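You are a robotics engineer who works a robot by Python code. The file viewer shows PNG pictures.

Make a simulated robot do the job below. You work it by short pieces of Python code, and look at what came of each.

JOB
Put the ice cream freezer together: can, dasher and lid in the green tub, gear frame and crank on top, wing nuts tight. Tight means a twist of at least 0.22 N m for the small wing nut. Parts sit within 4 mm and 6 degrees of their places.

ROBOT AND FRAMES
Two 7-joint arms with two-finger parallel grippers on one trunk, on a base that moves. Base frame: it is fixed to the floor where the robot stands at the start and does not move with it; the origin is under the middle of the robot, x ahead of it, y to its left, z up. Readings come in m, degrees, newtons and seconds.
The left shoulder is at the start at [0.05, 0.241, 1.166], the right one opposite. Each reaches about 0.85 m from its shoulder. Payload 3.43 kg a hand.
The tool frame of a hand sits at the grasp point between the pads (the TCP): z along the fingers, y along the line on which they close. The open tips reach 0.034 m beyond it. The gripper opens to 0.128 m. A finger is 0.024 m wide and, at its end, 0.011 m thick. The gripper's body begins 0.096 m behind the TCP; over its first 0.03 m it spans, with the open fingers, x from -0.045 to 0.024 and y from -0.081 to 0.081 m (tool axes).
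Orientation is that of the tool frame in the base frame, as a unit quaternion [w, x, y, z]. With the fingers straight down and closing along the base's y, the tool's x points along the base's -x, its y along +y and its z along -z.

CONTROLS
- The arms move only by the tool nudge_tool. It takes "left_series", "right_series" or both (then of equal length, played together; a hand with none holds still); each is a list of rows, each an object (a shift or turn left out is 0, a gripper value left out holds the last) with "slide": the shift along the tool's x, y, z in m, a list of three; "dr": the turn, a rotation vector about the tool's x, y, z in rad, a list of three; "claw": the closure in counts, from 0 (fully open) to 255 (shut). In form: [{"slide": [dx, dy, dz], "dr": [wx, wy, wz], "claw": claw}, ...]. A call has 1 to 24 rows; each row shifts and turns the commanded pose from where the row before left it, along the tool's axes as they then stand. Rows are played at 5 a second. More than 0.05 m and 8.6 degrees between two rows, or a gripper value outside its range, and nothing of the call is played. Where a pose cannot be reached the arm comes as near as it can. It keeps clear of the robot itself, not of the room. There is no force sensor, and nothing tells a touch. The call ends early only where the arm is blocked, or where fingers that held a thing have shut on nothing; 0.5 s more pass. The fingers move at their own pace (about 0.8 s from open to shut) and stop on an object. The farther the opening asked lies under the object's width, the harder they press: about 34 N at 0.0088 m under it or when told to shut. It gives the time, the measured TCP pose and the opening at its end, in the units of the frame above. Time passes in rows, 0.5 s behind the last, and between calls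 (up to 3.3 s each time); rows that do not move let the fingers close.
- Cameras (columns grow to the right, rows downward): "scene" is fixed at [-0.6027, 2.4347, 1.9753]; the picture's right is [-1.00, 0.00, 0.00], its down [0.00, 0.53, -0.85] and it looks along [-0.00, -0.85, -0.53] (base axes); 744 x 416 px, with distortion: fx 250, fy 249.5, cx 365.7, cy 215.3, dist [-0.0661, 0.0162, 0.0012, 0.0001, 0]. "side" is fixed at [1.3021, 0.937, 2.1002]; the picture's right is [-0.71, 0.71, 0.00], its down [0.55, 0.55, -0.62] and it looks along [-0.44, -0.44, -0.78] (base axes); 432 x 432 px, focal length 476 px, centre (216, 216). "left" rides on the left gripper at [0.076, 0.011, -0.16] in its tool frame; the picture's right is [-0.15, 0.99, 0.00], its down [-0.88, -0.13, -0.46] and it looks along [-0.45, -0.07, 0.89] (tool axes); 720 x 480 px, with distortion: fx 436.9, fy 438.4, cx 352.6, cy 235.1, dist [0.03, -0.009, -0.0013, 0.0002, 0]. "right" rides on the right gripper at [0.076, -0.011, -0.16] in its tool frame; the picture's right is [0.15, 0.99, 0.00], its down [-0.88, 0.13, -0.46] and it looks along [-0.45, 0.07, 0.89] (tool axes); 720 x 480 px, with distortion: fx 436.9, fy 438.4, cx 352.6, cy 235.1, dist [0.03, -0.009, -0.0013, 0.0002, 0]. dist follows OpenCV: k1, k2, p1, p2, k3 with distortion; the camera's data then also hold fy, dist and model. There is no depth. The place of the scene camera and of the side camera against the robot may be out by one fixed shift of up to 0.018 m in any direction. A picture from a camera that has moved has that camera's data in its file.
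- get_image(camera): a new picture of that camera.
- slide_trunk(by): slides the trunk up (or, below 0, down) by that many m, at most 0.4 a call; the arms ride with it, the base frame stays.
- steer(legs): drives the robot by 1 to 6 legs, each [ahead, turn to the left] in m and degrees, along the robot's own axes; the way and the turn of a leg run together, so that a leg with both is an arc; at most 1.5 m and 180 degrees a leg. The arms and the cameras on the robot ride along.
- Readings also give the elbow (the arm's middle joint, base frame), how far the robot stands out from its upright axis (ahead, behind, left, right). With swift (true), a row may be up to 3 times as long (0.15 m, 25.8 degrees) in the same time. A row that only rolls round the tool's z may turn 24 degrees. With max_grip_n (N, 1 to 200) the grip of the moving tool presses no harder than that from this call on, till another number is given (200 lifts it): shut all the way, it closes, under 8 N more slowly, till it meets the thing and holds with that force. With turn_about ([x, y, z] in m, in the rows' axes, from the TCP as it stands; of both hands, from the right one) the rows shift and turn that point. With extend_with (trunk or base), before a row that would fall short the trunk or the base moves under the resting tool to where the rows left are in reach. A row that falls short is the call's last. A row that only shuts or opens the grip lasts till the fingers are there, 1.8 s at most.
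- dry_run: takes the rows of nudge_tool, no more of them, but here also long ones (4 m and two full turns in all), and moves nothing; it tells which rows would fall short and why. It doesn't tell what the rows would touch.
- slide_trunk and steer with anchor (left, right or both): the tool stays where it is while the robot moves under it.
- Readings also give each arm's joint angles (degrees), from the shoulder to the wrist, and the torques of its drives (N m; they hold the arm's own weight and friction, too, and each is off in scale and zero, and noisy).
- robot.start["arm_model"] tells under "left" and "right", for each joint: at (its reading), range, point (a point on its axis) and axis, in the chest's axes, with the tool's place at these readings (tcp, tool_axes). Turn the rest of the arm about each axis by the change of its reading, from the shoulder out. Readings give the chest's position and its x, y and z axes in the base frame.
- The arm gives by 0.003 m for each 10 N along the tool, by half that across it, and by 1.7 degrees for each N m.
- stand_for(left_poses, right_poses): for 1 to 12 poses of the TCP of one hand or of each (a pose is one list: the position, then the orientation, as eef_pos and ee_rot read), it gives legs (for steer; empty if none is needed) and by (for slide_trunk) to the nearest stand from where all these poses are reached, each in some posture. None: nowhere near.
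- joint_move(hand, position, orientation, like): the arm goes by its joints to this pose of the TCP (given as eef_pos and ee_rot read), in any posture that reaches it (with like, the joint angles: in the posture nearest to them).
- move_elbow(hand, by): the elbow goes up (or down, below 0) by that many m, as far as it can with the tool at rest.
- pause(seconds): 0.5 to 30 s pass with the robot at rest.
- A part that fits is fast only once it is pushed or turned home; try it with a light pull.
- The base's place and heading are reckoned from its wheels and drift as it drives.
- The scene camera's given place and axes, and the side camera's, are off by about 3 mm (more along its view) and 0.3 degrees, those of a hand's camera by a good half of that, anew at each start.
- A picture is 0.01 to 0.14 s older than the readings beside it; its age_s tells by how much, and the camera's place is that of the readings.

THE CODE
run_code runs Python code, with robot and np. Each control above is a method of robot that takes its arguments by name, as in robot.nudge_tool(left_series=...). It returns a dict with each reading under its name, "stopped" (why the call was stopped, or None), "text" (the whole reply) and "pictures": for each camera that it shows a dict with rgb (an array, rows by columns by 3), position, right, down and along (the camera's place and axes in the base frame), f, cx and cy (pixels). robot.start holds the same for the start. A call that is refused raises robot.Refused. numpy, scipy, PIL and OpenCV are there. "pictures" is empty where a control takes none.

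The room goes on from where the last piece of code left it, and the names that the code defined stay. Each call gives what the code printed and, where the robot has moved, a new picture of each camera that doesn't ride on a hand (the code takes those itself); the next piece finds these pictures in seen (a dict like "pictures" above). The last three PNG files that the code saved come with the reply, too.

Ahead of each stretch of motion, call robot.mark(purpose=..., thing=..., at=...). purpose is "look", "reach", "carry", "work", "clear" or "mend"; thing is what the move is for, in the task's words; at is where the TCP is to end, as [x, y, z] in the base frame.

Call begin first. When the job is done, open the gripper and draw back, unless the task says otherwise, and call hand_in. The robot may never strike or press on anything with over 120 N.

Request:
begin()

```text
The code runs in /workdir/runs/start0.
time: 0.0
left_eef_pos: [0.2365, 0.2884, 1.1246]
left_ee_rot: [0.0, -0.001, 1.0, -0.001]
left_gripper_width: 0.128
left_joint angles: [14.4, 121.4, 22.6, 134.6, -41.9, 92.0, -131.9]
left_joint torques: [2.7, 7.34, 3.76, -4.85, -0.03, 0.05, -0.03]
left_elbow: [0.0251, 0.5025, 1.3333]
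right_eef_pos: [0.3719, 0.004, 1.0812]
right_ee_rot: [0.0, 0.0, 1.0, 0.0]
right_gripper_width: 0.1277
right_joint angles: [106.7, 12.7, -80.8, 97.6, -71.8, 100.2, -92.1]
right_joint torques: [12.8, 1.48, 7.19, -0.41, 0.07, -0.08, 0.04]
right_elbow: [0.3425, -0.292, 1.2601]
trunk travel left (down, up): [-0.338, 0.063]
robot x, y, heading: [-0.0019, 0.0014, 0.1]
stands out: [0.419, 0.28, 0.575, 0.344]
chest position: [0.0001, -0.0001, 1.166]
chest axes: [[1.0, 0.0, 0.0], [0.0, 1.0, 0.0], [0.0, 0.0, 1.0]]
at 0 s; pictures: scene, side
```

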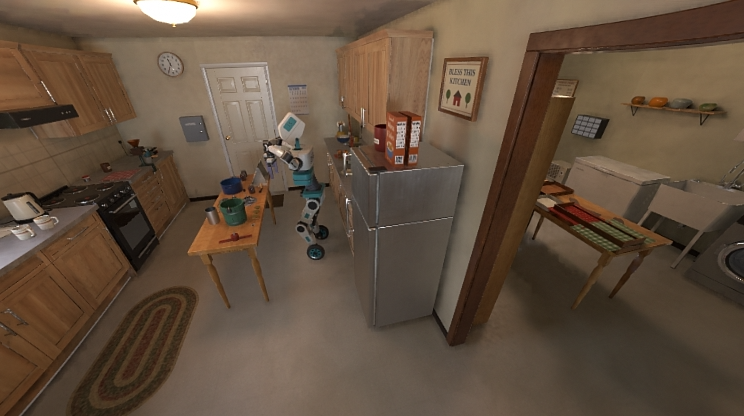

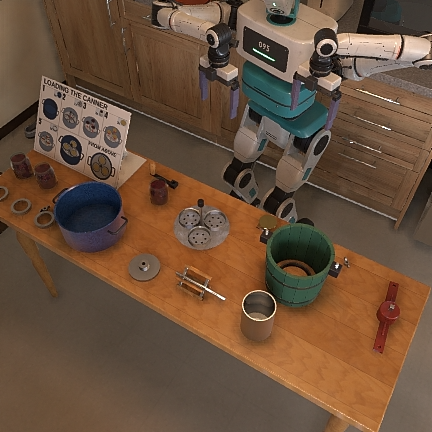

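```python
from PIL import Image
import cv2, json
print(robot.start.keys())
print(robot.start['arm_model'])
P={}
for c in ['side','left','right','scene']:
    r=robot.get_image(camera=c)
    P[c]=r['pictures'][c]
    print(c,{k:v for k,v in P[c].items() if k!='rgb'})
print(r.keys()); print(r['text'])
Image.fromarray(P['side']['rgb']).resize((1296,1296),Image.LANCZOS).save('side.png')
Image.fromarray(P['left']['rgb']).save('left.png')
Image.fromarray(P['right']['rgb']).save('right.png')
```

```text
dict_keys(['stopped', 'text', 'time', 'left_eef_pos', 'left_ee_rot', 'left_gripper_width', 'left_joint angles', 'left_joint torques', 'left_elbow', 'right_eef_pos', 'right_ee_rot', 'right_gripper_width', 'right_joint angles', 'right_joint torques', 'right_elbow', 'trunk travel left (down, up)', 'robot x, y, heading', 'stands out', 'chest position', 'chest axes', 'pictures', 'arm_model'])
{'left': {'at': [14.41, 121.41, 22.64, 134.62, -41.87, 91.96, -131.91], 'range': [[-66.0, 170.0], [-23.0, 147.0], [-147.0, 147.0], [2.0, 144.0], [-164.0, 164.0], [-115.0, 115.0], [-172.0, 172.0]], 'point': [[0.05, 0.1767, 0.0], [0.05, 0.2411, 0.0], [0.0379, 0.3205, 0.0469], [0.026, 0.5017, 0.1674], [0.0998, 0.4398, 0.1857], [0.2363, 0.2884, 0.1929], [0.2364, 0.2883, 0.1379]], 'axis': [[0.0, -1.0, 0.0], [0.9685, 0.0, 0.2489], [0.1297, -0.8535, -0.5047], [0.5689, 0.481, -0.6671], [-0.6692, 0.7423, -0.0354], [0.7427, 0.6696, -0.0001], [-0.0007, 0.0009, 1.0]], 'slides': [False, False, False, False, False, False, False], 'tcp': [0.2365, 0.2881, -0.0431], 'tool_axes': [[-1.0, -0.0021, -0.0007], [-0.0021, 1.0, -0.0009], [0.0007, -0.0009, -1.0]]}, 'right': {'at': [106.72, 12.66, -80.77, 97.61, -71.84, 100.17, -92.08], 'range': [[-66.0, 170.0], [-23.0, 147.0], [-147.0, 147.0], [2.0, 144.0], [-164.0, 164.0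], [-115.0, 115.0], [-172.0, 172.0]], 'point': [[0.05, -0.1768, 0.0], [0.05, -0.2412, 0.0], [0.1369, -0.2615, 0.0261], [0.3429, -0.2898, 0.0913], [0.3653, -0.1972, 0.1145], [0.3726, 0.0035, 0.1505], [0.3726, 0.0035, 0.0955]], 'axis': [[0.0, -1.0, 0.0], [0.2877, 0.0, -0.9577], [0.9345, -0.2191, 0.2807], [-0.3176, -0.1566, 0.9352], [0.0358, 0.9836, 0.1768], [-0.9993, 0.0364, -0.0001], [0.0001, 0.0002, -1.0]], 'slides': [False, False, False, False, False, False, False], 'tcp': [0.3726, 0.0035, -0.0855], 'tool_axes': [[-1.0, 0.0, -0.0001], [0.0, 1.0, 0.0002], [0.0001, 0.0002, -1.0]]}}
side {'position': array([1.3021, 0.937 , 2.1002]), 'right': array([-0.709 ,  0.7053,  0.    ]), 'down': array([ 0.5507,  0.5536, -0.6247]), 'along': array([-0.4405, -0.4428, -0.7809]), 'f': 476.5, 'cx': 216.0, 'cy': 216.0, 'age_s': 0.099}
left {'position': array([0.1609, 0.2984, 1.2815]), 'right': array([ 1.450e-01,  9.894e-01, -9.000e-04]), 'down': array([ 0.8805, -0.1287,  0.4563]), 'along': array([ 0.4513, -0.067 , -0.8898]), 'f': 436.9, 'cx': 352.6, 'cy': 235.1, 'fy': 438.4, 'dist': array([ 0.03  , -0.009 , -0.0013,  0.0002,  0.    ]), 'model': 'radial', 'age_s': 0.026}
right {'position': array([ 0.2962, -0.008 ,  1.2405]), 'right': array([-0.1462,  0.9892,  0.0016]), 'down': array([0.8796, 0.1292, 0.4578]), 'along': array([ 0.4527,  0.0683, -0.8891]), 'f': 436.9, 'cx': 352.6, 'cy': 235.1, 'fy': 438.4, 'dist': array([ 0.03  , -0.009 , -0.0013,  0.0002,  0.    ]), 'model': 'radial', 'age_s': 0.028}
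scene {'position': array([-0.6027,  2.4347,  1.9753]), 'right': array([-1.    ,  0.0032,  0.    ]), 'down': array([ 0.0017,  0.525 , -0.8511]), 'along': array([-0.0028, -0.8511, -0.525 ]), 'f': 250.0, 'cx': 365.7, 'cy': 215.3, 'fy': 249.5, 'dist': array([-0.0661,  0.0162,  0.0012,  0.0001,  0.    ]), 'model': 'radial', 'age_s': 0.064}
dict_keys(['stopped', 'text', 'taken', 'pictures'])
taken
at 0 s; pictures: side.png, left.png, right.png
```

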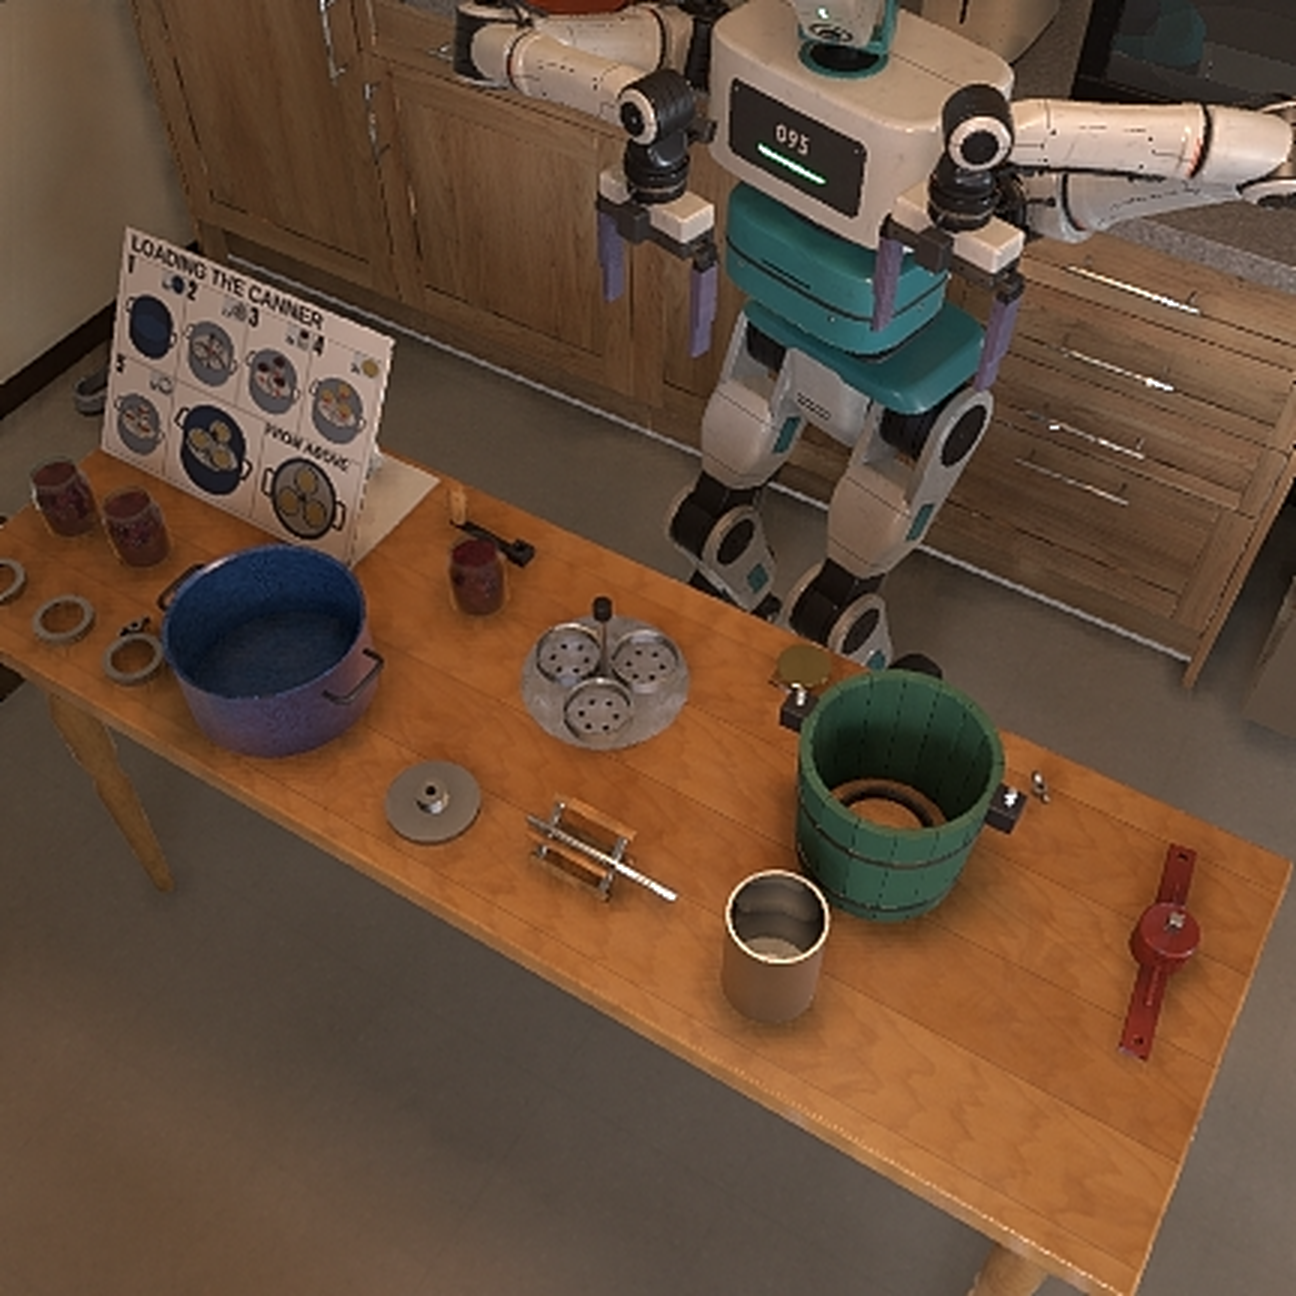

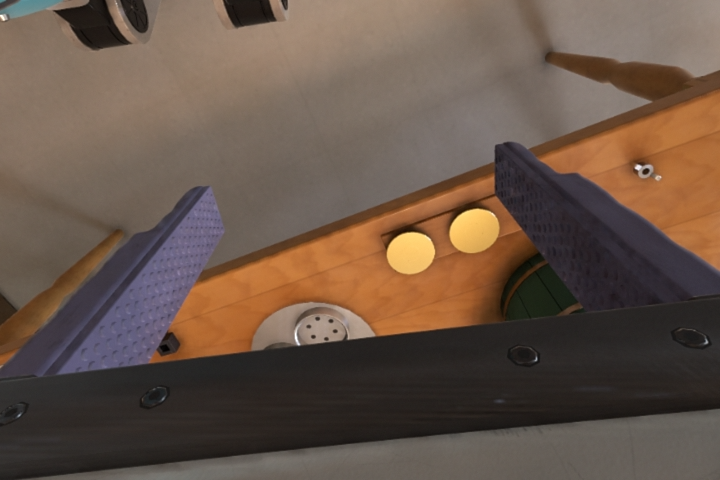

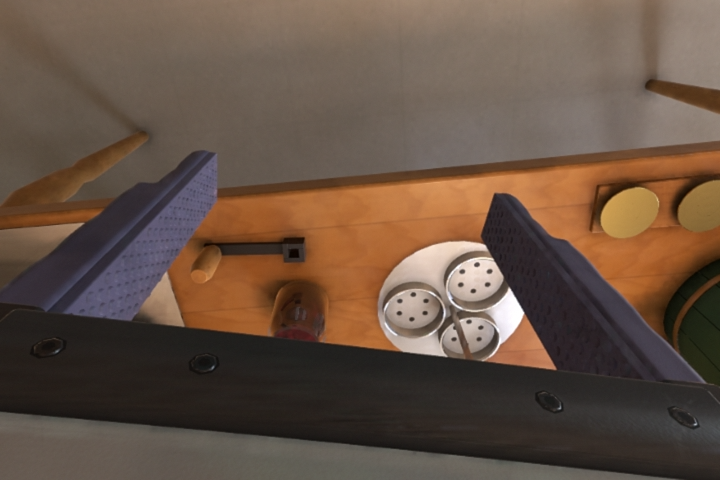

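```python
from scipy.spatial.transform import Rotation as Rot
from scipy.optimize import least_squares
np.set_printoptions(precision=4,suppress=True,linewidth=150)
def Kd(p):
    K=np.array([[p['f'],0,p['cx']],[0,p.get('fy',p['f']),p['cy']],[0,0,1.]])
    d=np.array(p.get('dist',np.zeros(5)),float)
    return K,d
def Rc(p):
    M=np.array([p['right'],p['down'],p['along']],float)
    u,s,vt=np.linalg.svd(M); return u@vt
def ray(p,uv):
    K,d=Kd(p)
    n=cv2.undistortPointsIter(np.array(uv,float).reshape(-1,1,2),K,d,None,None,(3,50,1e-9)).reshape(-1,2)
    v=np.c_[n,np.ones(len(n))]@Rc(p)
    v/=np.linalg.norm(v,axis=1)[:,None]
    return v[0] if np.ndim(uv)==1 else v
def onz(p,uv,z):
    v=ray(p,uv); o=np.array(p['position'])
    t=(z-o[2])/v[...,2]
    return o+v*np.asarray(t)[...,None]
def proj(p,X):
    K,d=Kd(p); X=np.array(X,float)
    Y=(X.reshape(-1,3)-p['position'])@Rc(p).T
    uv,_=cv2.projectPoints(Y,np.zeros(3),np.zeros(3),K,d)
    uv=uv.reshape(-1,2)
    return uv[0] if X.ndim==1 else uv
def tri(*obs):
    A=np.zeros((3,3));b=np.zeros(3)
    for p,uv in obs:
        v=ray(p,uv);M=np.eye(3)-np.outer(v,v);A+=M;b+=M@p['position']
    X=np.linalg.solve(A,b)
    return X,[np.round(proj(p,X)-uv,1) for p,uv in obs]
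def crop(p,x0,y0,x1,y1,s,name=None,pts=None,gam=1.0,grid=None):
    img=p['rgb'] if isinstance(p,dict) else p
    x0,y0=max(0,int(x0)),max(0,int(y0)); x1=min(img.shape[1],int(x1)); y1=min(img.shape[0],int(y1))
    im=cv2.resize(img[y0:y1,x0:x1],None,fx=s,fy=s,interpolation=cv2.INTER_CUBIC)
    if gam!=1: im=(255*(im/255.)**gam).astype(np.uint8)
    im=np.ascontiguousarray(im)
    g=grid or (10 if s>=5 else 20 if s>=3 else 50)
    for x in range((x0+g-1)//g*g,x1,g):
        X=int((x-x0+.5)*s); cv2.line(im,(X,0),(X,7),(255,255,0),1); cv2.putText(im,str(x),(X-12,19),0,0.4,(255,255,0),1)
    for y in range((y0+g-1)//g*g,y1,g):
        Y=int((y-y0+.5)*s); cv2.line(im,(0,Y),(7,Y),(255,255,0),1); cv2.putText(im,str(y),(9,Y+4),0,0.4,(255,255,0),1)
    if pts is not None:
        for q in np.array(pts).reshape(-1,2):
            if abs(q).max()<1e4: cv2.circle(im,(int(round((q[0]-x0+.5)*s-.5)),int(round((q[1]-y0+.5)*s-.5))),1,(0,255,255),-1)
    if name: Image.fromarray(im).save(name)
    return im
P0=dict(P)
print(tri((P['left'],(411,252)),(P['right'],(630,212))))
print(tri((P['left'],(411,252)),(P['right'],(630,212)),(P['side'],(803/3-.33,665/3-.33))))
print(tri((P['left'],(167,347)),(P['right'],(294,253)),(P['side'],(521/3-.33,547/3-.33))))
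crop(P['side'],230,195,410,365,7,'a.png')
crop(P['side'],115,240,240,315,9,'b.png')
crop(P['side'],0,140,190,240,7,'c.png')
```

```text
(array([0.4523, 0.3336, 0.7823]), [array([0.8, 1.7]), array([-0.4, -2.1])])
(array([0.4507, 0.3336, 0.7844]), [array([0.8, 1.4]), array([ 1.2, -2.7]), array([-0.5,  0.1])])
(array([ 0.5592, -0.0375,  0.7839]), [array([-1.2,  2. ]), array([ 1.5, -2.4]), array([-0.2,  0.3])])
at 0 s; pictures: a.png, b.png, c.png
```

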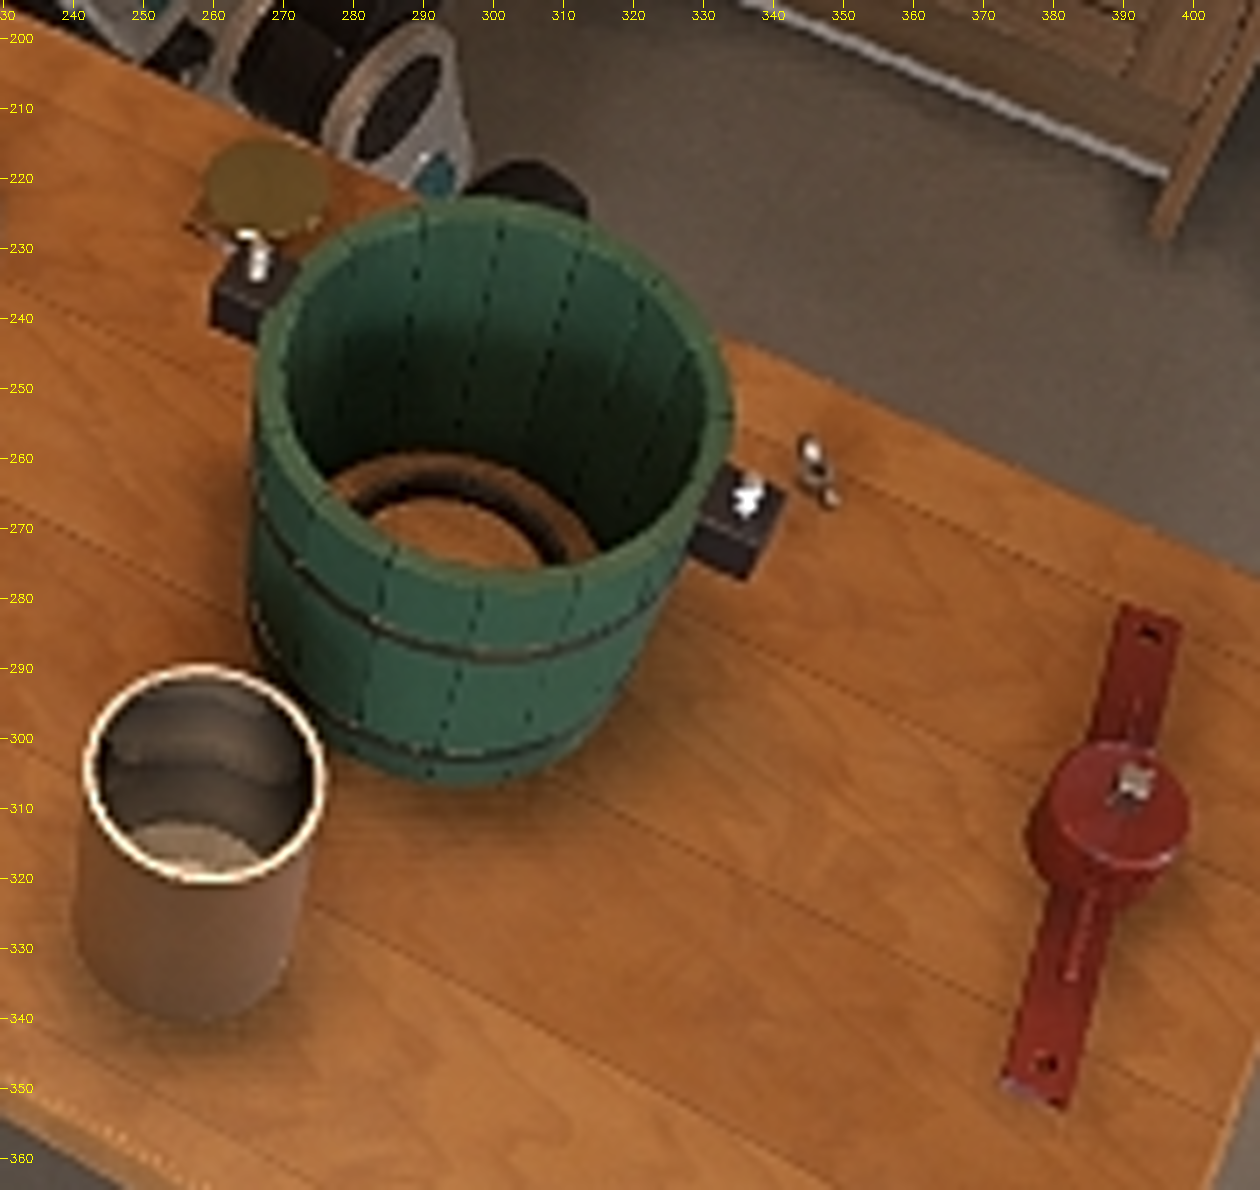

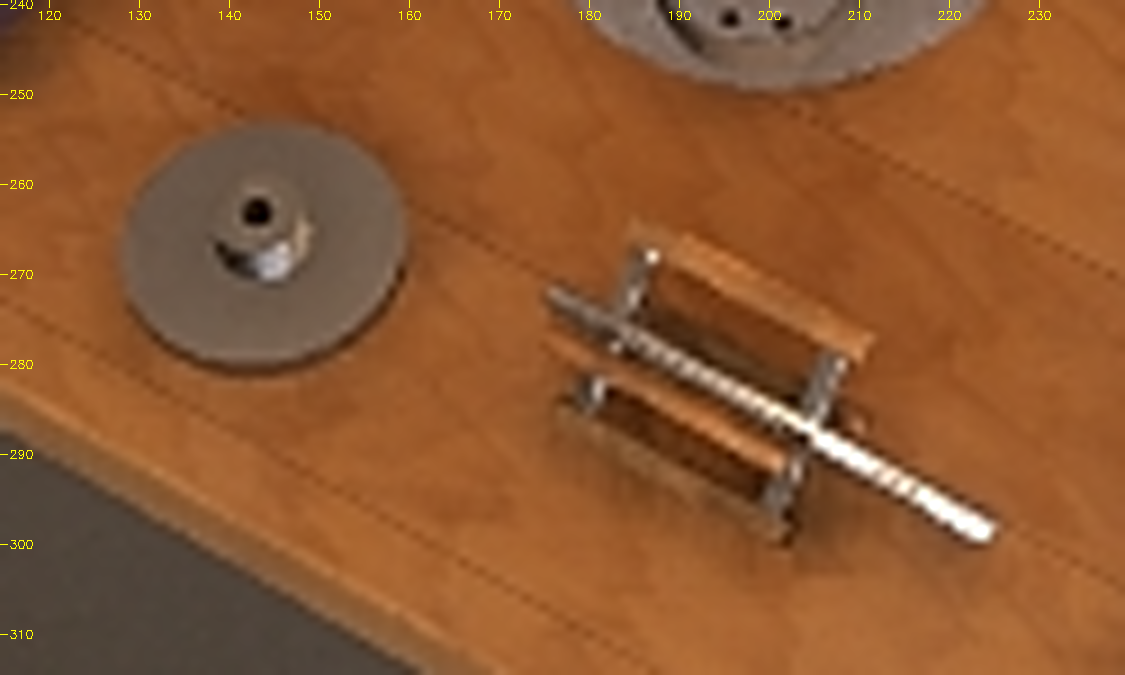

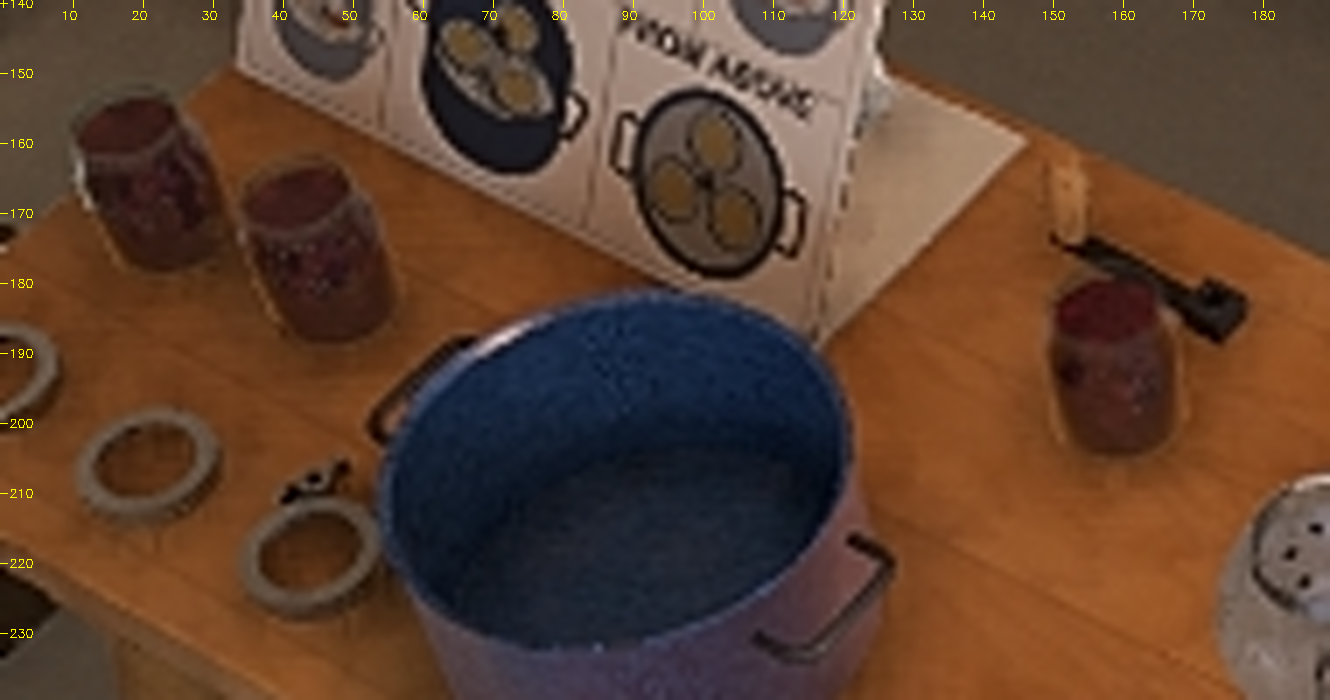

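```python
crop(P['left'],590,130,700,210,9,'a.png')
crop(P['right'],170,215,340,300,7,'b.png',gam=.7)
crop(P['scene'],180,130,340,270,8,'c.png')
S=P['side']
for z in [0.76,0.77]:
  print(z)
  for n,uv in dict(nutL=(346.3,262),nutR=(45,208),lid=(143.5,267),framehole1=(393.8,285),framehole2=(379.2,346.3),cornerBL=(430,287),cornerFL=(377,432),cornerBR=(43,143),cardcorner=(146,160),edge1=(0,215),canfoot=(256,340)).items():
    print(n,onz(S,uv,z))
print(tri((P['left'],(646,171)),(S,(346.3,261.6))))
```

```text
0.76
nutL [0.3761 0.6239 0.76  ]
nutR [ 0.9622 -0.2898  0.76  ]
lid [0.8694 0.1609 0.76  ]
framehole1 [0.3403 0.7839 0.76  ]
framehole2 [0.5519 0.8667 0.76  ]
cornerBL [0.2641 0.8701 0.76  ]
cornerFL [0.76   0.9954 0.76  ]
cornerBR [ 0.7788 -0.5959  0.76  ]
cardcorner [ 0.5423 -0.2214  0.76  ]
edge1 [ 1.0952 -0.3759  0.76  ]
canfoot [0.7953 0.5967 0.76  ]
0.77
nutL [0.383  0.6262 0.77  ]
nutR [ 0.9648 -0.2807  0.77  ]
lid [0.8726 0.1667 0.77  ]
framehole1 [0.3475 0.7851 0.77  ]
framehole2 [0.5575 0.8672 0.77  ]
cornerBL [0.2719 0.8706 0.77  ]
cornerFL [0.764 0.995 0.77 ]
cornerBR [ 0.7828 -0.5845  0.77  ]
cardcorner [ 0.5479 -0.2128  0.77  ]
edge1 [ 1.0968 -0.3661  0.77  ]
canfoot [0.7991 0.5992 0.77  ]
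(array([0.3843, 0.6242, 0.7717]), [array([ 1.7, -1. ]), array([-0.6,  0. ])])
at 0 s; pictures: a.png, b.png, c.png
```

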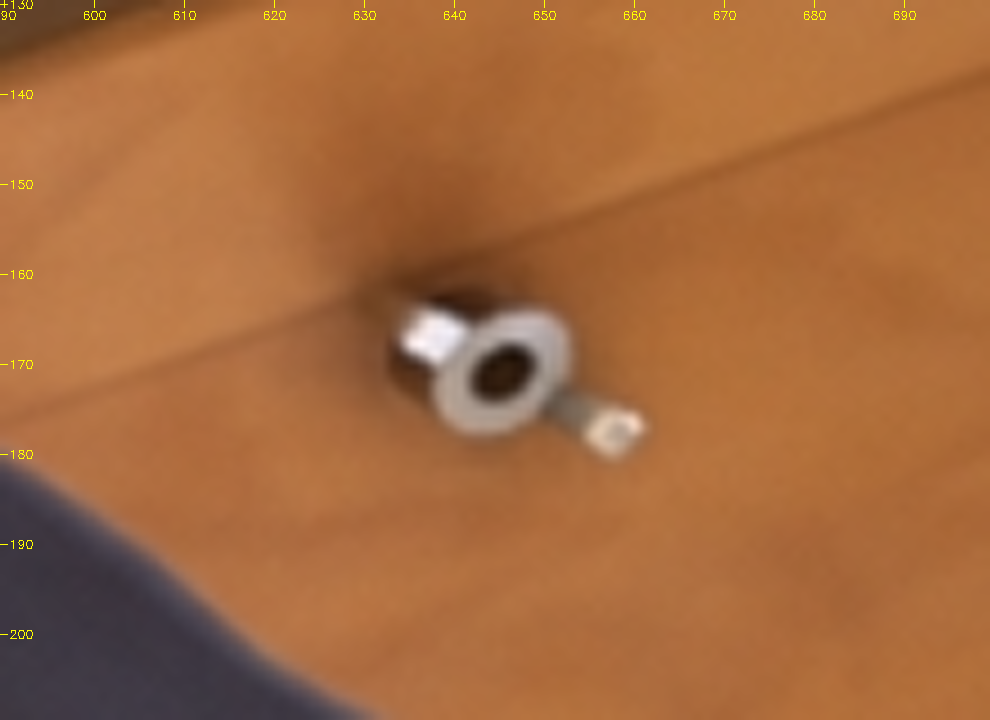

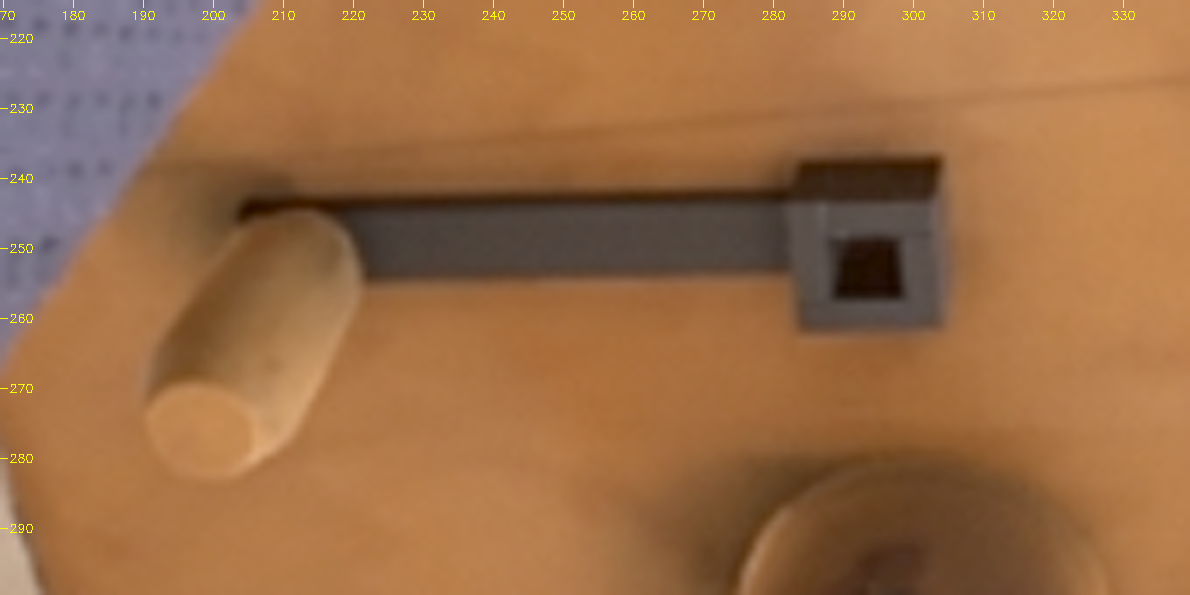

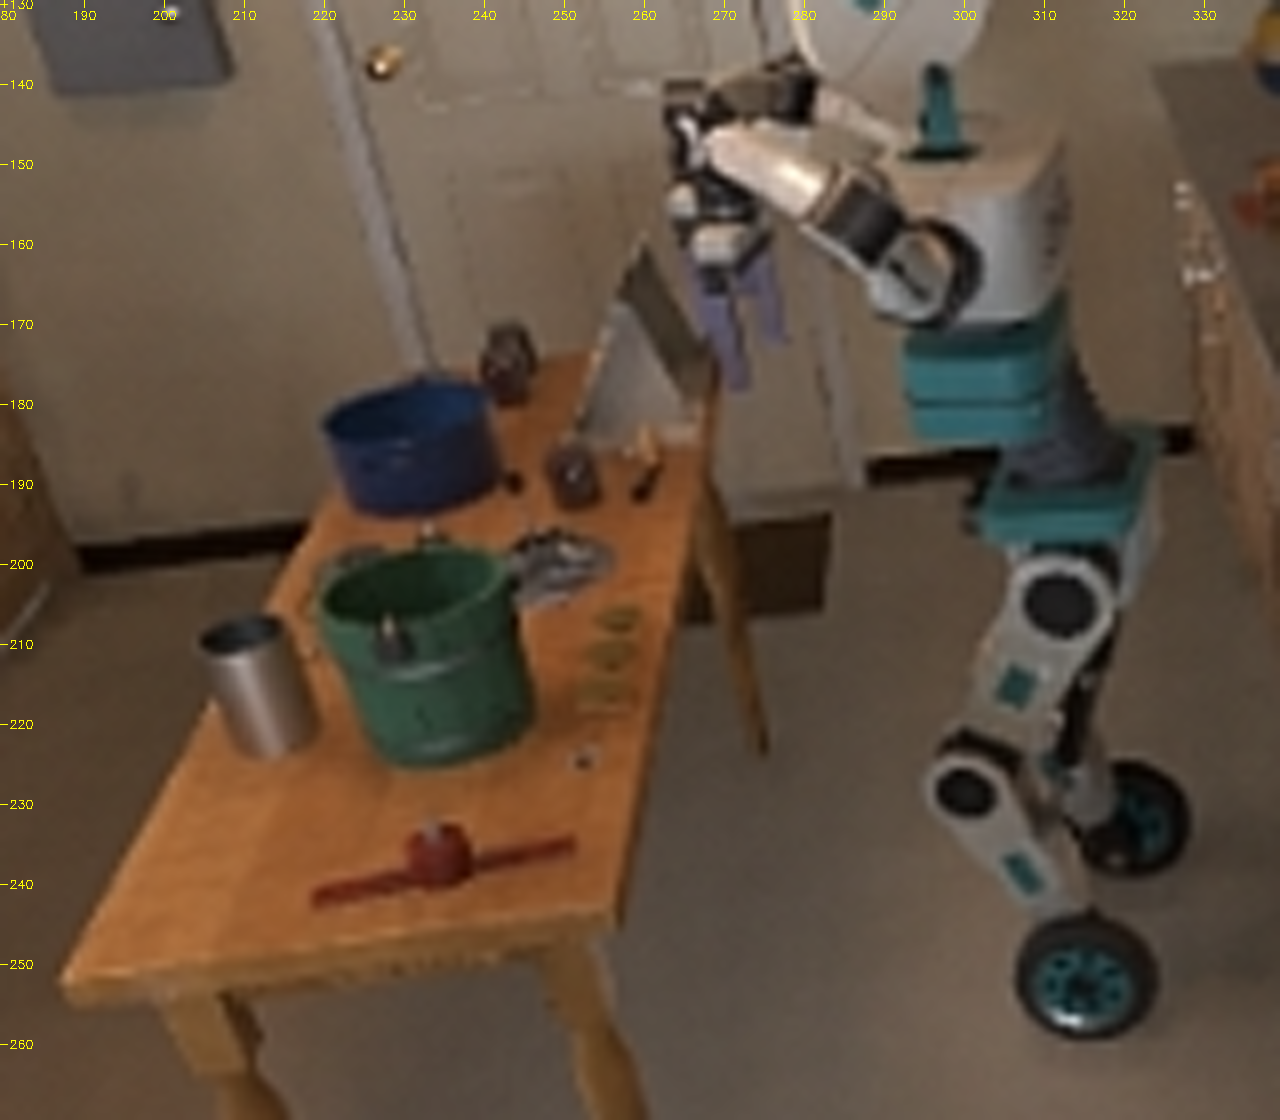

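```python
C=P['scene']
def ony(p,uv,y):
    v=ray(p,uv);o=p['position'];return o+v*(y-o[1])/v[1]
for n,uv,y in [('hipfront',(302,195),.15),('hipfront0',(302,191),.0),('hipblack',(299.7,194),-.12),('belly',(293.5,183),.12),('bellytop',(292.3,173),.12),('knee',(294.7,227.5),.17),('knee2',(296,223),.1),('wheelf',(306.3,251),.2),('wheelb',(323.5,251),.2),('wheelbot',(315,259),.2)]:
    print(n,ony(C,uv,y))
print('hip corner',tri((C,(302.5,193.5)),(S,(305,134))))
print('belly corner',tri((C,(294,183)),(S,(289,116))))
print('stud L',tri((C,(228,207.5)),(S,(336.7,264))))
print('frame top',tri((C,(233.5,232.5)),(S,(391.7,306))))
print('nutL',tri((C,(252.3,224.3)),(S,(346.3,262))))
print('corner',tri((C,(256.7,242.6)),(S,(430,287))))
print('can top',tri((C,(210,208.7)),(S,(258.7,305))))
print('tub top',tri((C,(231.7,202.7)),(S,(300,250.5))))
print('rack knob',tri((C,(243.6,189.6)),(S,(200.5,202))))
print('card top',tri((C,(258,167)),(S,(131,113))))
print('crank',tri((P['right'],(293.6,252.8)),(S,(173.4,182))), tri((P['right'],(198.3,276)),(S,(151.5,162.5))))
print('board corner',tri((P['left'],(381,236)),(P['right'],(598,186))))
def circ(p,uvs,z):
    X=onz(p,np.array(uvs,float),z)[:,:2]
    A=np.c_[2*X,np.ones(len(X))];s=np.linalg.lstsq(A,(X**2).sum(1),rcond=None)[0]
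    r=np.sqrt(s[2]+s[0]**2+s[1]**2)
    return s[:2],round(r,4),round(np.std(np.linalg.norm(X-s[:2],axis=1)),5)
for z in [.88,.89,.90,.91]: print('can',z,circ(S,[(241.5,304),(258,289.3),(276,305),(259,320.8)],z))
print('can foot',circ(S,[(240,327),(246,337),(256,340.3),(265,337.5),(270.5,331)],.755))
for z in [.9,.91,.92,.93]: print('tub',z,circ(S,[(265.7,249),(297,222.7),(334.3,253),(303,279)],z),circ(S,[(270.3,249),(297,226.5),(330,253),(302,275.5)],z))
print('tub foot',circ(S,[(280,303),(294,306.8),(306,304),(315,297)],.755))
print('pot',circ(S,[(54.5,211),(93,181),(121,203),(81,233)],.885))
```

```text
hipfront [0.0437 0.15   0.8128]
hipfront0 [ 0.0797 -0.      0.7851]
hipblack [ 0.1449 -0.12    0.6884]
belly [0.1211 0.12   0.9344]
bellytop [0.1172 0.12   1.0428]
knee [0.1726 0.17   0.4219]
knee2 [0.1726 0.1    0.4352]
wheelf [0.0772 0.2    0.1123]
wheelb [-0.1226  0.2     0.1126]
wheelbot [-0.0106  0.2    -0.0099]
hip corner (array([0.0359, 0.1649, 0.831 ]), [array([-0.3,  0.6]), array([-0. , -1.7])])
belly corner (array([0.1131, 0.1302, 0.9385]), [array([-0.,  0.]), array([-0. , -0.1])])
stud L (array([0.5393, 0.6559, 0.9588]), [array([ 0.1, -0.1]), array([0. , 0.4])])
frame top (array([0.4532, 0.8261, 0.8237]), [array([ 0., -0.]), array([0. , 0.1])])
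nutL (array([0.3862, 0.6282, 0.7722]), [array([ 0.1, -0.2]), array([0.1, 0.6])])
corner (array([0.2617, 0.8702, 0.7564]), [array([ 0., -0.]), array([0. , 0.1])])
can top (array([0.7647, 0.5672, 0.8965]), [array([ 0.1, -0.1]), array([0. , 0.3])])
tub top (array([0.5644, 0.5459, 0.9423]), [array([-0.1,  0.1]), array([-0. , -0.3])])
rack knob (array([0.6206, 0.1795, 0.8964]), [array([ 0.2, -0.3]), array([0.1, 1.1])])
card top (array([ 0.5852, -0.2054,  1.0055]), [array([ 0.7, -1.5]), array([0.5, 5.4])])
crank (array([ 0.5597, -0.0378,  0.7867]), [array([ 1.3, -0.7]), array([-0.4, -0.2])]) (array([ 0.5774, -0.1356,  0.8327]), [array([ 1.3, -0.6]), array([-0.3, -0.2])])
board corner (array([0.4329, 0.2974, 0.7639]), [array([0.8, 1.7]), array([-0.4, -2.2])])
can 0.88 (array([0.7559, 0.5609]), np.float64(0.0497), np.float64(0.00046))
can 0.89 (array([0.7603, 0.564 ]), np.float64(0.0492), np.float64(0.00045))
can 0.9 (array([0.7648, 0.5671]), np.float64(0.0488), np.float64(0.00045))
can 0.91 (array([0.7693, 0.5701]), np.float64(0.0484), np.float64(0.00045))
can foot (array([0.7598, 0.5627]), np.float64(0.0478), np.float64(0.00036))
tub 0.9 (array([0.5362, 0.53  ]), np.float64(0.104), np.float64(3e-05)) (array([0.5371, 0.5315]), np.float64(0.0905), np.float64(2e-05))
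tub 0.91 (array([0.5426, 0.5334]), np.float64(0.1032), np.float64(3e-05)) (array([0.5435, 0.5349]), np.float64(0.0897), np.float64(2e-05))
tub 0.92 (array([0.5489, 0.5368]), np.float64(0.1023), np.float64(3e-05)) (array([0.5499, 0.5383]), np.float64(0.089), np.float64(2e-05))
tub 0.93 (array([0.5553, 0.5402]), np.float64(0.1014), np.float64(3e-05)) (array([0.5562, 0.5416]), np.float64(0.0882), np.float64(2e-05))
tub foot (array([0.565 , 0.5455]), np.float64(0.0855), np.float64(0.00049))
pot (array([ 0.8876, -0.0828]), np.float64(0.1106), np.float64(0.00175))
at 0 s; pictures: none, as the robot has not moved
```

```python
AM=robot.start['arm_model']
def rotm(ax,a):
    ax=np.asarray(ax,float);ax=ax/np.linalg.norm(ax)
    K=np.array([[0,-ax[2],ax[1]],[ax[2],0,-ax[0]],[-ax[1],ax[0],0]])
    return np.eye(3)+np.sin(a)*K+(1-np.cos(a))*K@K
def Rz(d): return rotm([0,0,1],np.radians(d))
AMn={h:{k:np.array(v,float) for k,v in AM[h].items()} for h in AM}
def fk(h,q):
    m=AMn[h];R=np.eye(3);t=np.zeros(3);pts=[];axs=[]
    for i in range(7):
        pts.append(R@m['point'][i]+t);axs.append(R@m['axis'][i])
        Ri=rotm(m['axis'][i],np.radians(q[i]-m['at'][i]))
        t=t+R@(m['point'][i]-Ri@m['point'][i]);R=R@Ri
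    return R@m['tcp']+t,R@m['tool_axes'].T,np.array(pts),np.array(axs)
def ik(h,p,R,base,q0=None,it=80):
    # base=(x,y,heading,chest z)
    B=Rz(base[2]);p=B.T@(np.array(p)-[base[0],base[1],base[3]]);R=B.T@R
    m=AMn[h];q=np.array(m['at'] if q0 is None else q0,float);lo,hi=m['range'].T
    for k in range(it):
        x,Rx,pts,axs=fk(h,q)
        e=np.r_[p-x,.3*Rot.from_matrix(R@Rx.T).as_rotvec()]
        n=np.linalg.norm(e)
        if n<2e-4 and k>15: break
        if n>.1:e*=.1/n
        J=np.r_[np.cross(axs,x-pts).T,.3*axs.T]
        Ji=J.T@np.linalg.inv(J@J.T+2e-4*np.eye(6))
        s=(q-(lo+hi)/2)/((hi-lo)/2)
        N=np.linalg.svd(J)[2][-1]
        dq=Ji@e-N*(N@(s**5))*.1
        q=np.clip(q+np.degrees(dq),lo+2,hi-2)
    return q,n
TH=14.2
U=Rz(TH)[:,0];V=Rz(TH)[:,1];Z=np.array([0,0,1.])
def uv2(u,v,z=0): return U*u+V*v+Z*z
def touv(p): return np.array([np.dot(p,U),np.dot(p,V),p[2]])
R0=np.diag([-1.,1,-1])
def down(yaw): return Rz(yaw)@R0
def axes(z,x):
    z=np.array(z,float);z/=np.linalg.norm(z);x=np.array(x,float);x=x-z*(x@z);x/=np.linalg.norm(x)
    return np.c_[x,np.cross(z,x),z]
def quat(R): q=Rot.from_matrix(R).as_quat(); return [q[3],q[0],q[1],q[2]]
def q2R(q): return Rot.from_quat([q[1],q[2],q[3],q[0]]).as_matrix()
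print(touv(onz(S,(225,299),.785)),touv(onz(S,(175.5,272),.785)),touv(onz(S,(205,287.5),.785)))
sd=lambda a:np.sin(np.radians(a)); cd=lambda a:np.cos(np.radians(a))
dd=(U+V)/2**.5
poses=[('can','left',[.763,.565,.885],down(TH)),('canup','left',[.763,.565,1.11],down(TH)),('tubup','left',[.564,.546,1.11],down(TH)),('tub','left',[.564,.546,.895],down(TH)),
('dash','left',uv2(.884,.215,.793),axes(-V*sd(50)-Z*cd(50),V)),
('dashup','left',[.564,.546,1.14],axes(dd*sd(40)-Z*cd(40),Z)),('dashin','left',[.564,.546,.93],axes(dd*sd(40)-Z*cd(40),Z)),
('lid','right',[.872,.166,.80],down(TH)),('lidin','right',[.564,.546,.95],down(TH+60)),('lidup','right',[.564,.546,1.03],down(TH+60)),
('frame','left',[.453,.826,.80],down(21)),('frameon','left',[.564,.546,.99],down(TH-90)),
('crank','right',[.56,-.038,.8],down(TH+90)),('crankon','right',[.564,.546,1.05],down(TH+90)),
('nutL','left',[.385,.625,.792],down(TH)),('nutR','right',[.965,-.281,.792],down(TH-45)),('studL','left',uv2(.684,.504,.99),down(TH)),('studR','right',uv2(.678,.278,.99),down(TH))]
for b in [(.34,.24,0,1.166),(.34,.18,10,1.166),(.35,.13,12,1.14)]:
    xy=uv2(b[0],b[1]);base=(xy[0],xy[1],TH+b[2],b[3]);print(b,base)
    for n,h,p,R in poses:
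        q,e=ik(h,p,R,base);print('  ',n,np.round(q),round(e,4))
```

```text
[0.8583 0.2414 0.785 ] [0.8559 0.0548 0.785 ] [0.8556 0.1667 0.785 ]
(0.34, 0.24, 0, 1.166) (np.float64(0.27073764635343467), np.float64(0.3160713951736262), 14.2, 1.166)
   can [ -64.  145.   52.   82.  -65.   62. -129.] 0.1602
   canup [ -58.  145.   70.   71.  -59.   92. -134.] 0.1322
   tubup [ -31.  144.   58.  117.  -45.   80. -117.] 0.0
   tub [-60. 145.  49. 127. -82.  57. -98.] 0.0078
   dash [ -64.  133.   89.  114.  -58.   27. -170.] 0.5086
   dashup [ -46.  145.   85.  126.  -71.  111. -170.] 0.3176
   dashin [ -64.  145.   57.  136.  -97.   92. -170.] 0.2641
   lid [  79.   41.  -96.   73.  -94.   75. -148.] 0.0
   lidin [  97.  -14.  -93.   81.  -82.   86. -145.] 0.0
   lidup [ 106.  -14.  -87.   78.  -74.   92. -147.] 0.0
   frame [   8.   96.  -38.  117.  -99.   60. -146.] 0.0
   frameon [ -64.  137.   74.  127.  -73.   81. -170.] 0.1078
   crank [ -36.  137.  -36.  137. -153.   12. -170.] 0.0
   crankon [ 104.  -14.  -82.   77.  -78.   98. -170.] 0.0372
   nutL [   8.   80.  -52.  142. -134.   79. -110.] 0.0742
   nutR [  83.  -21.  -92.    4.  -94.  105. -170.] 0.803
   studL [ -28.  129.   31.  129.  -65.   67. -127.] 0.0
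   studR [105.   8. -93. 104. -76.  86. -84.] 0.0
(0.34, 0.18, 10, 1.166) (np.float64(0.2854560895061628), np.float64(0.25790467417991786), 24.2, 1.166)
   can [ -64.  145.   54.   77.  -63.   63. -139.] 0.2171
   canup [ -60.  145.   69.   65.  -58.   91. -143.] 0.1928
   tubup [ -37.  145.   61.  111.  -49.   83. -128.] 0.0
   tub [ -62.  145.   50.  121.  -79.   59. -113.] 0.0135
   dash [ -64.  139.   92.  110.  -57.   30. -170.] 0.5217
   dashup [ -43.  145.   81.  126.  -78.  104. -170.] 0.3736
   dashin [ -61.  145.   52.  136. -105.   86. -170.] 0.3061
   lid [  79.   52.  -97.   86.  -96.   74. -135.] 0.0
   lidin [  97.  -13.  -93.   76.  -82.   87. -141.] 0.0
   lidup [ 106.  -14.  -88.   73.  -75.   93. -143.] 0.0
   frame [  13.   69.  -21.  102. -112.   88. -165.] 0.0001
   frameon [ -64.  139.   73.  120.  -73.   81. -170.] 0.1849
   crank [ -24.  126.  -50.  142. -161.   27. -165.] 0.0651
   crankon [ 106.  -14.  -85.   71.  -76.   96. -170.] 0.0185
   nutL [ -57.  121.   12.  141. -122.   48. -107.] 0.0
   nutR [  70.   41.  -82.    4.  -78.   80. -170.] 0.0622
   studL [ -38.  133.   37.  118.  -64.   68. -141.] 0.0
   studR [105.   8. -93. 102. -76.  86. -76.] 0.0
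(0.35, 0.13, 12, 1.14) (np.float64(0.30741591229905424), np.float64(0.21188548054394896), 26.2, 1.14)
   can [ -64.  145.   55.   76.  -63.   67. -145.] 0.1785
   canup [ -58.  145.   70.   62.  -58.   96. -150.] 0.1755
   tubup [ -31.  142.   56.  108.  -47.   86. -138.] 0.0
   tub [ -52.  143.   43.  122.  -73.   58. -125.] 0.0
   dash [ -64.  134.   94.  111.  -50.   36. -170.] 0.5204
   dashup [ -39.  145.   81.  128.  -79.  103. -170.] 0.3765
   dashin [ -51.  145.   48.  140. -105.   79. -170.] 0.2997
   lid [  82.   51.  -97.   92.  -96.   77. -126.] 0.0
   lidin [ 101.  -21.  -94.   63.  -77.   88. -144.] 0.0037
   lidup [ 112.  -21.  -91.   58.  -68.   93. -147.] 0.0121
   frame [  44.   79.  -55.   95.  -99.   80. -170.] 0.0033
   frameon [ -62.  132.   75.  119.  -71.   86. -170.] 0.2281
   crank [ -16.  134.  -54.  142. -158.   30. -163.] 0.2067
   crankon [ 109.  -21.  -83.   56.  -76.   99. -170.] 0.0491
   nutL [   5.   90.  -34.  139. -113.   72. -139.] 0.0
   nutR [  75.   70.  -99.   31.  -72.   74. -164.] 0.0
   studL [ -34.  128.   36.  113.  -63.   74. -150.] 0.0
   studR [108.   1. -92.  94. -72.  87. -76.] 0.0
at 0 s; pictures: none, as the robot has not moved
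```

```python
def margin(h,q):
    lo,hi=AMn[h]['range'].T;return np.min(np.minimum(q-lo,hi-q))
def ikm(h,p,R,base,seeds=None):
    best=None
    for s in seeds or [[85,30,-85,90,-80,80],[10,70,-20,130,-110,60]]:
        for j7 in (-110,0,110):
            q,e=ik(h,p,R,base,s+[j7],it=50)
            sc=-e*1000*(e>1e-3)+min(margin(h,q),25)
            if best is None or sc>best[0]+.5:best=(sc,q,e)
        if best[0]>15:break
    return best[1],best[2]
def tilt(yaw,t):
    # fingers lean by t degrees toward heading yaw (away from the camera side)
    return down(yaw)@rotm([0,1,0],-np.radians(t))
print(tilt(0,20))
poses=[('can','left',[.763,.565,.885],down(TH+40)),('canup','left',[.72,.56,1.10],down(TH+40)),('tubup','left',[.564,.546,1.10],down(TH+40)),('tub','left',[.564,.546,.895],down(TH+40)),
('dash','left',uv2(.857,.225,.793),tilt(TH+90,-45)),
('dashup','left',[.564,.546,1.12],tilt(TH-90,45)),('dashin','left',[.564,.546,.93],tilt(TH-90,45)),
('lid','right',[.872,.166,.80],down(TH-60)),('lidin','right',[.564,.546,.95],down(TH-60)),('lidup','right',[.564,.546,1.03],down(TH-60)),
('frame','left',[.453,.826,.81],down(291)),('frameon','left',[.564,.546,.99],down(194)),
('crank','right',[.56,-.038,.795],down(TH-90)),('crank2','right',[.56,-.038,.795],down(TH-180)),('crankon','right',[.564,.546,1.05],down(TH-90)),
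('nutL','left',[.385,.625,.792],down(220)),('nutR','right',[.965,-.281,.792],down(-90)),('nutRup','right',[.965,-.281,.9],down(-90)),('studL','left',uv2(.684,.504,.99),down(TH+90)),('studR','right',uv2(.678,.278,.99),down(TH-90))]
import time;t=time.time()
for b in [(.34,.12,20,1.166),(.36,.13,14,1.166)]:
    xy=uv2(b[0],b[1]);base=(xy[0],xy[1],TH+b[2],b[3]);print(b,base)
    for n,h,p,R in poses:
        q,e=ikm(h,p,R,base if 'crank' not in n else base[:3]+(1.225,));print('  ',n,np.round(q),round(e,4))
print(time.time()-t)
```

```text
[[-0.9397  0.      0.342 ]
 [ 0.      1.      0.    ]
 [-0.342   0.     -0.9397]]
(0.34, 0.12, 20, 1.166) (np.float64(0.30017453265889094), np.float64(0.19973795318620952), 34.2, 1.166)
   can [  87.    3.  -95.   47.  -89.   84. -116.] 0.0
   canup [ 110.    9.  -93.   56.  -73.  101. -112.] 0.0
   tubup [115.  36. -90. 102. -67. 100. -91.] 0.0
   tub [ 90.  38. -97. 111. -92.  84. -87.] 0.0
   dash [ 66.   2. -81.  38. -64.  69. -89.] 0.0
   dashup [104.  54. -87.  95. -40.  84. 116.] 0.0
   dashin [ 80.  55. -89.  98. -53.  69. 102.] 0.0
   lid [ 76.  61. -95.  96. -99.  74. -64.] 0.0
   lidin [ 97. -12. -95.  69. -81.  87. -19.] 0.0
   lidup [107. -13. -92.  66. -73.  92. -21.] 0.0
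   frame [ 77.  64. -93.  83. -94.  74.  97.] 0.0
   frameon [103.  38. -94. 110. -79.  90.  52.] 0.0
   crank [  28.   98. -108.  142. -162.   49.    8.] 0.0395
   crank2 [ -63.    9.   26.  142. -153.   86.   13.] 0.0278
   crankon [102. -13. -93.  68. -77.  89.  10.] 0.0
   nutL [  66.   75.  -95.  129. -113.   73.   64.] 0.0
   nutR [  65.   80.  -99.   35.  -63.   68. -106.] 0.0
   nutRup [ 79.  89. -86.  45. -85.  85. -99.] 0.0
   studL [101.  51. -93. 104. -82.  93. -57.] 0.0
   studR [104.   8. -93.  99. -77.  87.  20.] 0.0
(0.36, 0.13, 14, 1.166) (np.float64(0.31711036579800567), np.float64(0.21433855440273697), 28.2, 1.166)
   can [  88.   17.  -96.   67.  -89.   84. -104.] 0.0
   canup [ 112.   22.  -93.   73.  -72.  100. -101.] 0.0
   tubup [116.  45. -88. 113. -65. 101. -84.] 0.0
   tub [ 89.  48. -96. 122. -94.  84. -80.] 0.0
   dash [ 63.  18. -82.  60. -67.  61. -78.] 0.0
   dashup [104.  66. -84. 107. -40.  82. 121.] 0.0
   dashin [ 78.  68. -89. 110. -54.  65. 105.] 0.0
   lid [ 77.  55. -96.  95. -99.  74. -64.] 0.0
   lidin [ 97. -19. -94.  68. -81.  87. -20.] 0.0
   lidup [108. -19. -91.  64. -72.  91. -22.] 0.0
   frame [ 74.  78. -93.  94. -95.  72. 100.] 0.0
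   frameon [103.  48. -93. 121. -79.  91.  59.] 0.0
   crank [  25.   96. -101.  142. -162.   51.    1.] 0.0326
   crank2 [ -63.   17.   22.  142. -153.   85.   16.] 0.0281
   crankon [103. -19. -93.  67. -76.  89.   9.] 0.0
   nutL [  65.   86.  -99.  137. -118.   69.   68.] 0.0
   nutR [  66.   75.  -94.   35.  -71.   70. -105.] 0.0
   nutRup [ 81.  82. -86.  45. -87.  86. -99.] 0.0
   studL [101.  63. -91. 115. -82.  95. -52.] 0.0
   studR [104.   2. -93.  98. -76.  86.  19.] 0.0
0.7882072925567627
at 0 s; pictures: none, as the robot has not moved
```

```python
crop(S,210,50,350,240,6,'a.png',gam=.7)
crop(C,285,165,335,262,11,'b.png',gam=.7)
print('hip motor',tri((C,(311.8,205.2)),(S,(320.5,147))))
print('knee',tri((C,(300.2,228.6)),(S,(288,211))))
for uv in [(305,203),(303.5,208),(301.5,213),(300,218),(298.5,221)]: print(ony(C,uv,.19),ony(C,uv,.12))
for b in [(.33,.12,18,1.166),(.34,.12,16,1.166)]:
    xy=uv2(b[0],b[1]);base=(xy[0],xy[1],TH+b[2],b[3]);print(b,base)
    for t in (0,15,25):
      for zc in (1.166,1.22):
        print(t,zc,ikm('right',[.56,-.038,.795],tilt(TH-90,-t),base[:3]+(zc,)))
    for zc in (1.166,1.14,1.1): print(ikm('right',[.965,-.281,.792],down(-90),base[:3]+(zc,)))
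```

```text
hip motor (array([-0.0544,  0.197 ,  0.7166]), [array([-0.1,  0.2]), array([-0. , -0.5])])
knee (array([0.1051, 0.197 , 0.4256]), [array([-0.,  0.]), array([-0., -0.])])
[0.0135 0.19   0.7408] [0.0327 0.12   0.7023]
[0.0367 0.19   0.6815] [0.0566 0.12   0.6412]
[0.0658 0.19   0.6207] [0.0866 0.12   0.5785]
[0.0903 0.19   0.5584] [0.1119 0.12   0.5142]
[0.1118 0.19   0.5203] [0.1341 0.12   0.4749]
(0.33, 0.12, 18, 1.166) (np.float64(0.2904800791599395), np.float64(0.1972848793274215), 32.2, 1.166)
0 1.166 (array([  40.0415,  113.9702, -105.6125,  142.    , -146.0884,   50.7332,  -11.9749]), np.float64(0.13476745860776584))
0 1.22 (array([  27.7736,   97.8675, -101.497 ,  142.    , -158.4251,   50.1024,    2.1509]), np.float64(0.03303670798069613))
15 1.166 (array([  41.2867,  120.6277, -109.6651,  142.    , -124.4365,   25.9134,  -39.3189]), np.float64(0.04271328837594087))
15 1.22 (array([  49.3182,  109.1802, -122.7645,  138.0836, -140.9686,   24.6944,  -24.7114]), np.float64(1.5857363900904227e-06))
25 1.166 (array([  45.0912,  122.5443, -114.3034,  138.7662,  -83.5554,   19.7553,  -82.8552]), np.float64(9.966549421615722e-06))
25 1.22 (array([  33.9061,  108.2313, -112.5866,  131.0886,  -98.5998,    6.6231,  -66.293 ]), np.float64(1.4449314001987475e-05))
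(array([  64.976 ,   73.3159,  -95.2443,   26.7294,  -66.3093,   70.8951, -108.0825]), np.float64(2.6519896708633466e-06))
(array([  69.2351,   76.882 ,  -93.6766,   32.0807,  -71.7741,   73.5536, -105.0942]), np.float64(1.8209221479932617e-06))
(array([  75.0359,   80.4449,  -90.2663,   37.0491,  -79.3795,   79.0235, -102.2042]), np.float64(7.259689924876476e-07))
(0.34, 0.12, 16, 1.166) (np.float64(0.30017453265889094), np.float64(0.19973795318620952), 30.2, 1.166)
0 1.166 (array([  39.0352,  112.5649, -104.3857,  142.    , -146.7874,   52.1494,  -11.9176]), np.float64(0.1422484941117398))
0 1.22 (array([  26.5639,   96.4762,  -99.876 ,  142.    , -158.4724,   51.7875,    1.1417]), np.float64(0.03796651089752804))
15 1.166 (array([  41.3212,  119.5188, -108.9992,  142.    , -125.6295,   27.3607,  -38.8473]), np.float64(0.05060902263566321))
15 1.22 (array([  48.3623,  107.7452, -121.5414,  138.7108, -142.0811,   25.8811,  -24.1798]), np.float64(2.2166612189127204e-06))
25 1.166 (array([  44.5679,  121.3497, -113.2184,  139.5325,  -86.9679,   20.3112,  -79.962 ]), np.float64(1.2071312514180102e-05))
25 1.22 (array([  36.2689,  107.7244, -113.5462,  131.7776, -103.9043,    8.9223,  -62.1993]), np.float64(1.1124648901185581e-05))
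(array([  66.0719,   73.6371,  -94.1229,   31.2903,  -69.6111,   70.5209, -105.4255]), np.float64(2.318237265446962e-06))
(array([  70.0195,   76.7449,  -92.7467,   35.8336,  -74.2689,   73.4738, -102.8894]), np.float64(1.5686888805632649e-06))
(array([  75.5971,   79.9726,  -89.8164,   40.2796,  -80.832 ,   79.0785, -100.3662]), np.float64(6.588591478438384e-07))
at 0 s; pictures: a.png, b.png
```

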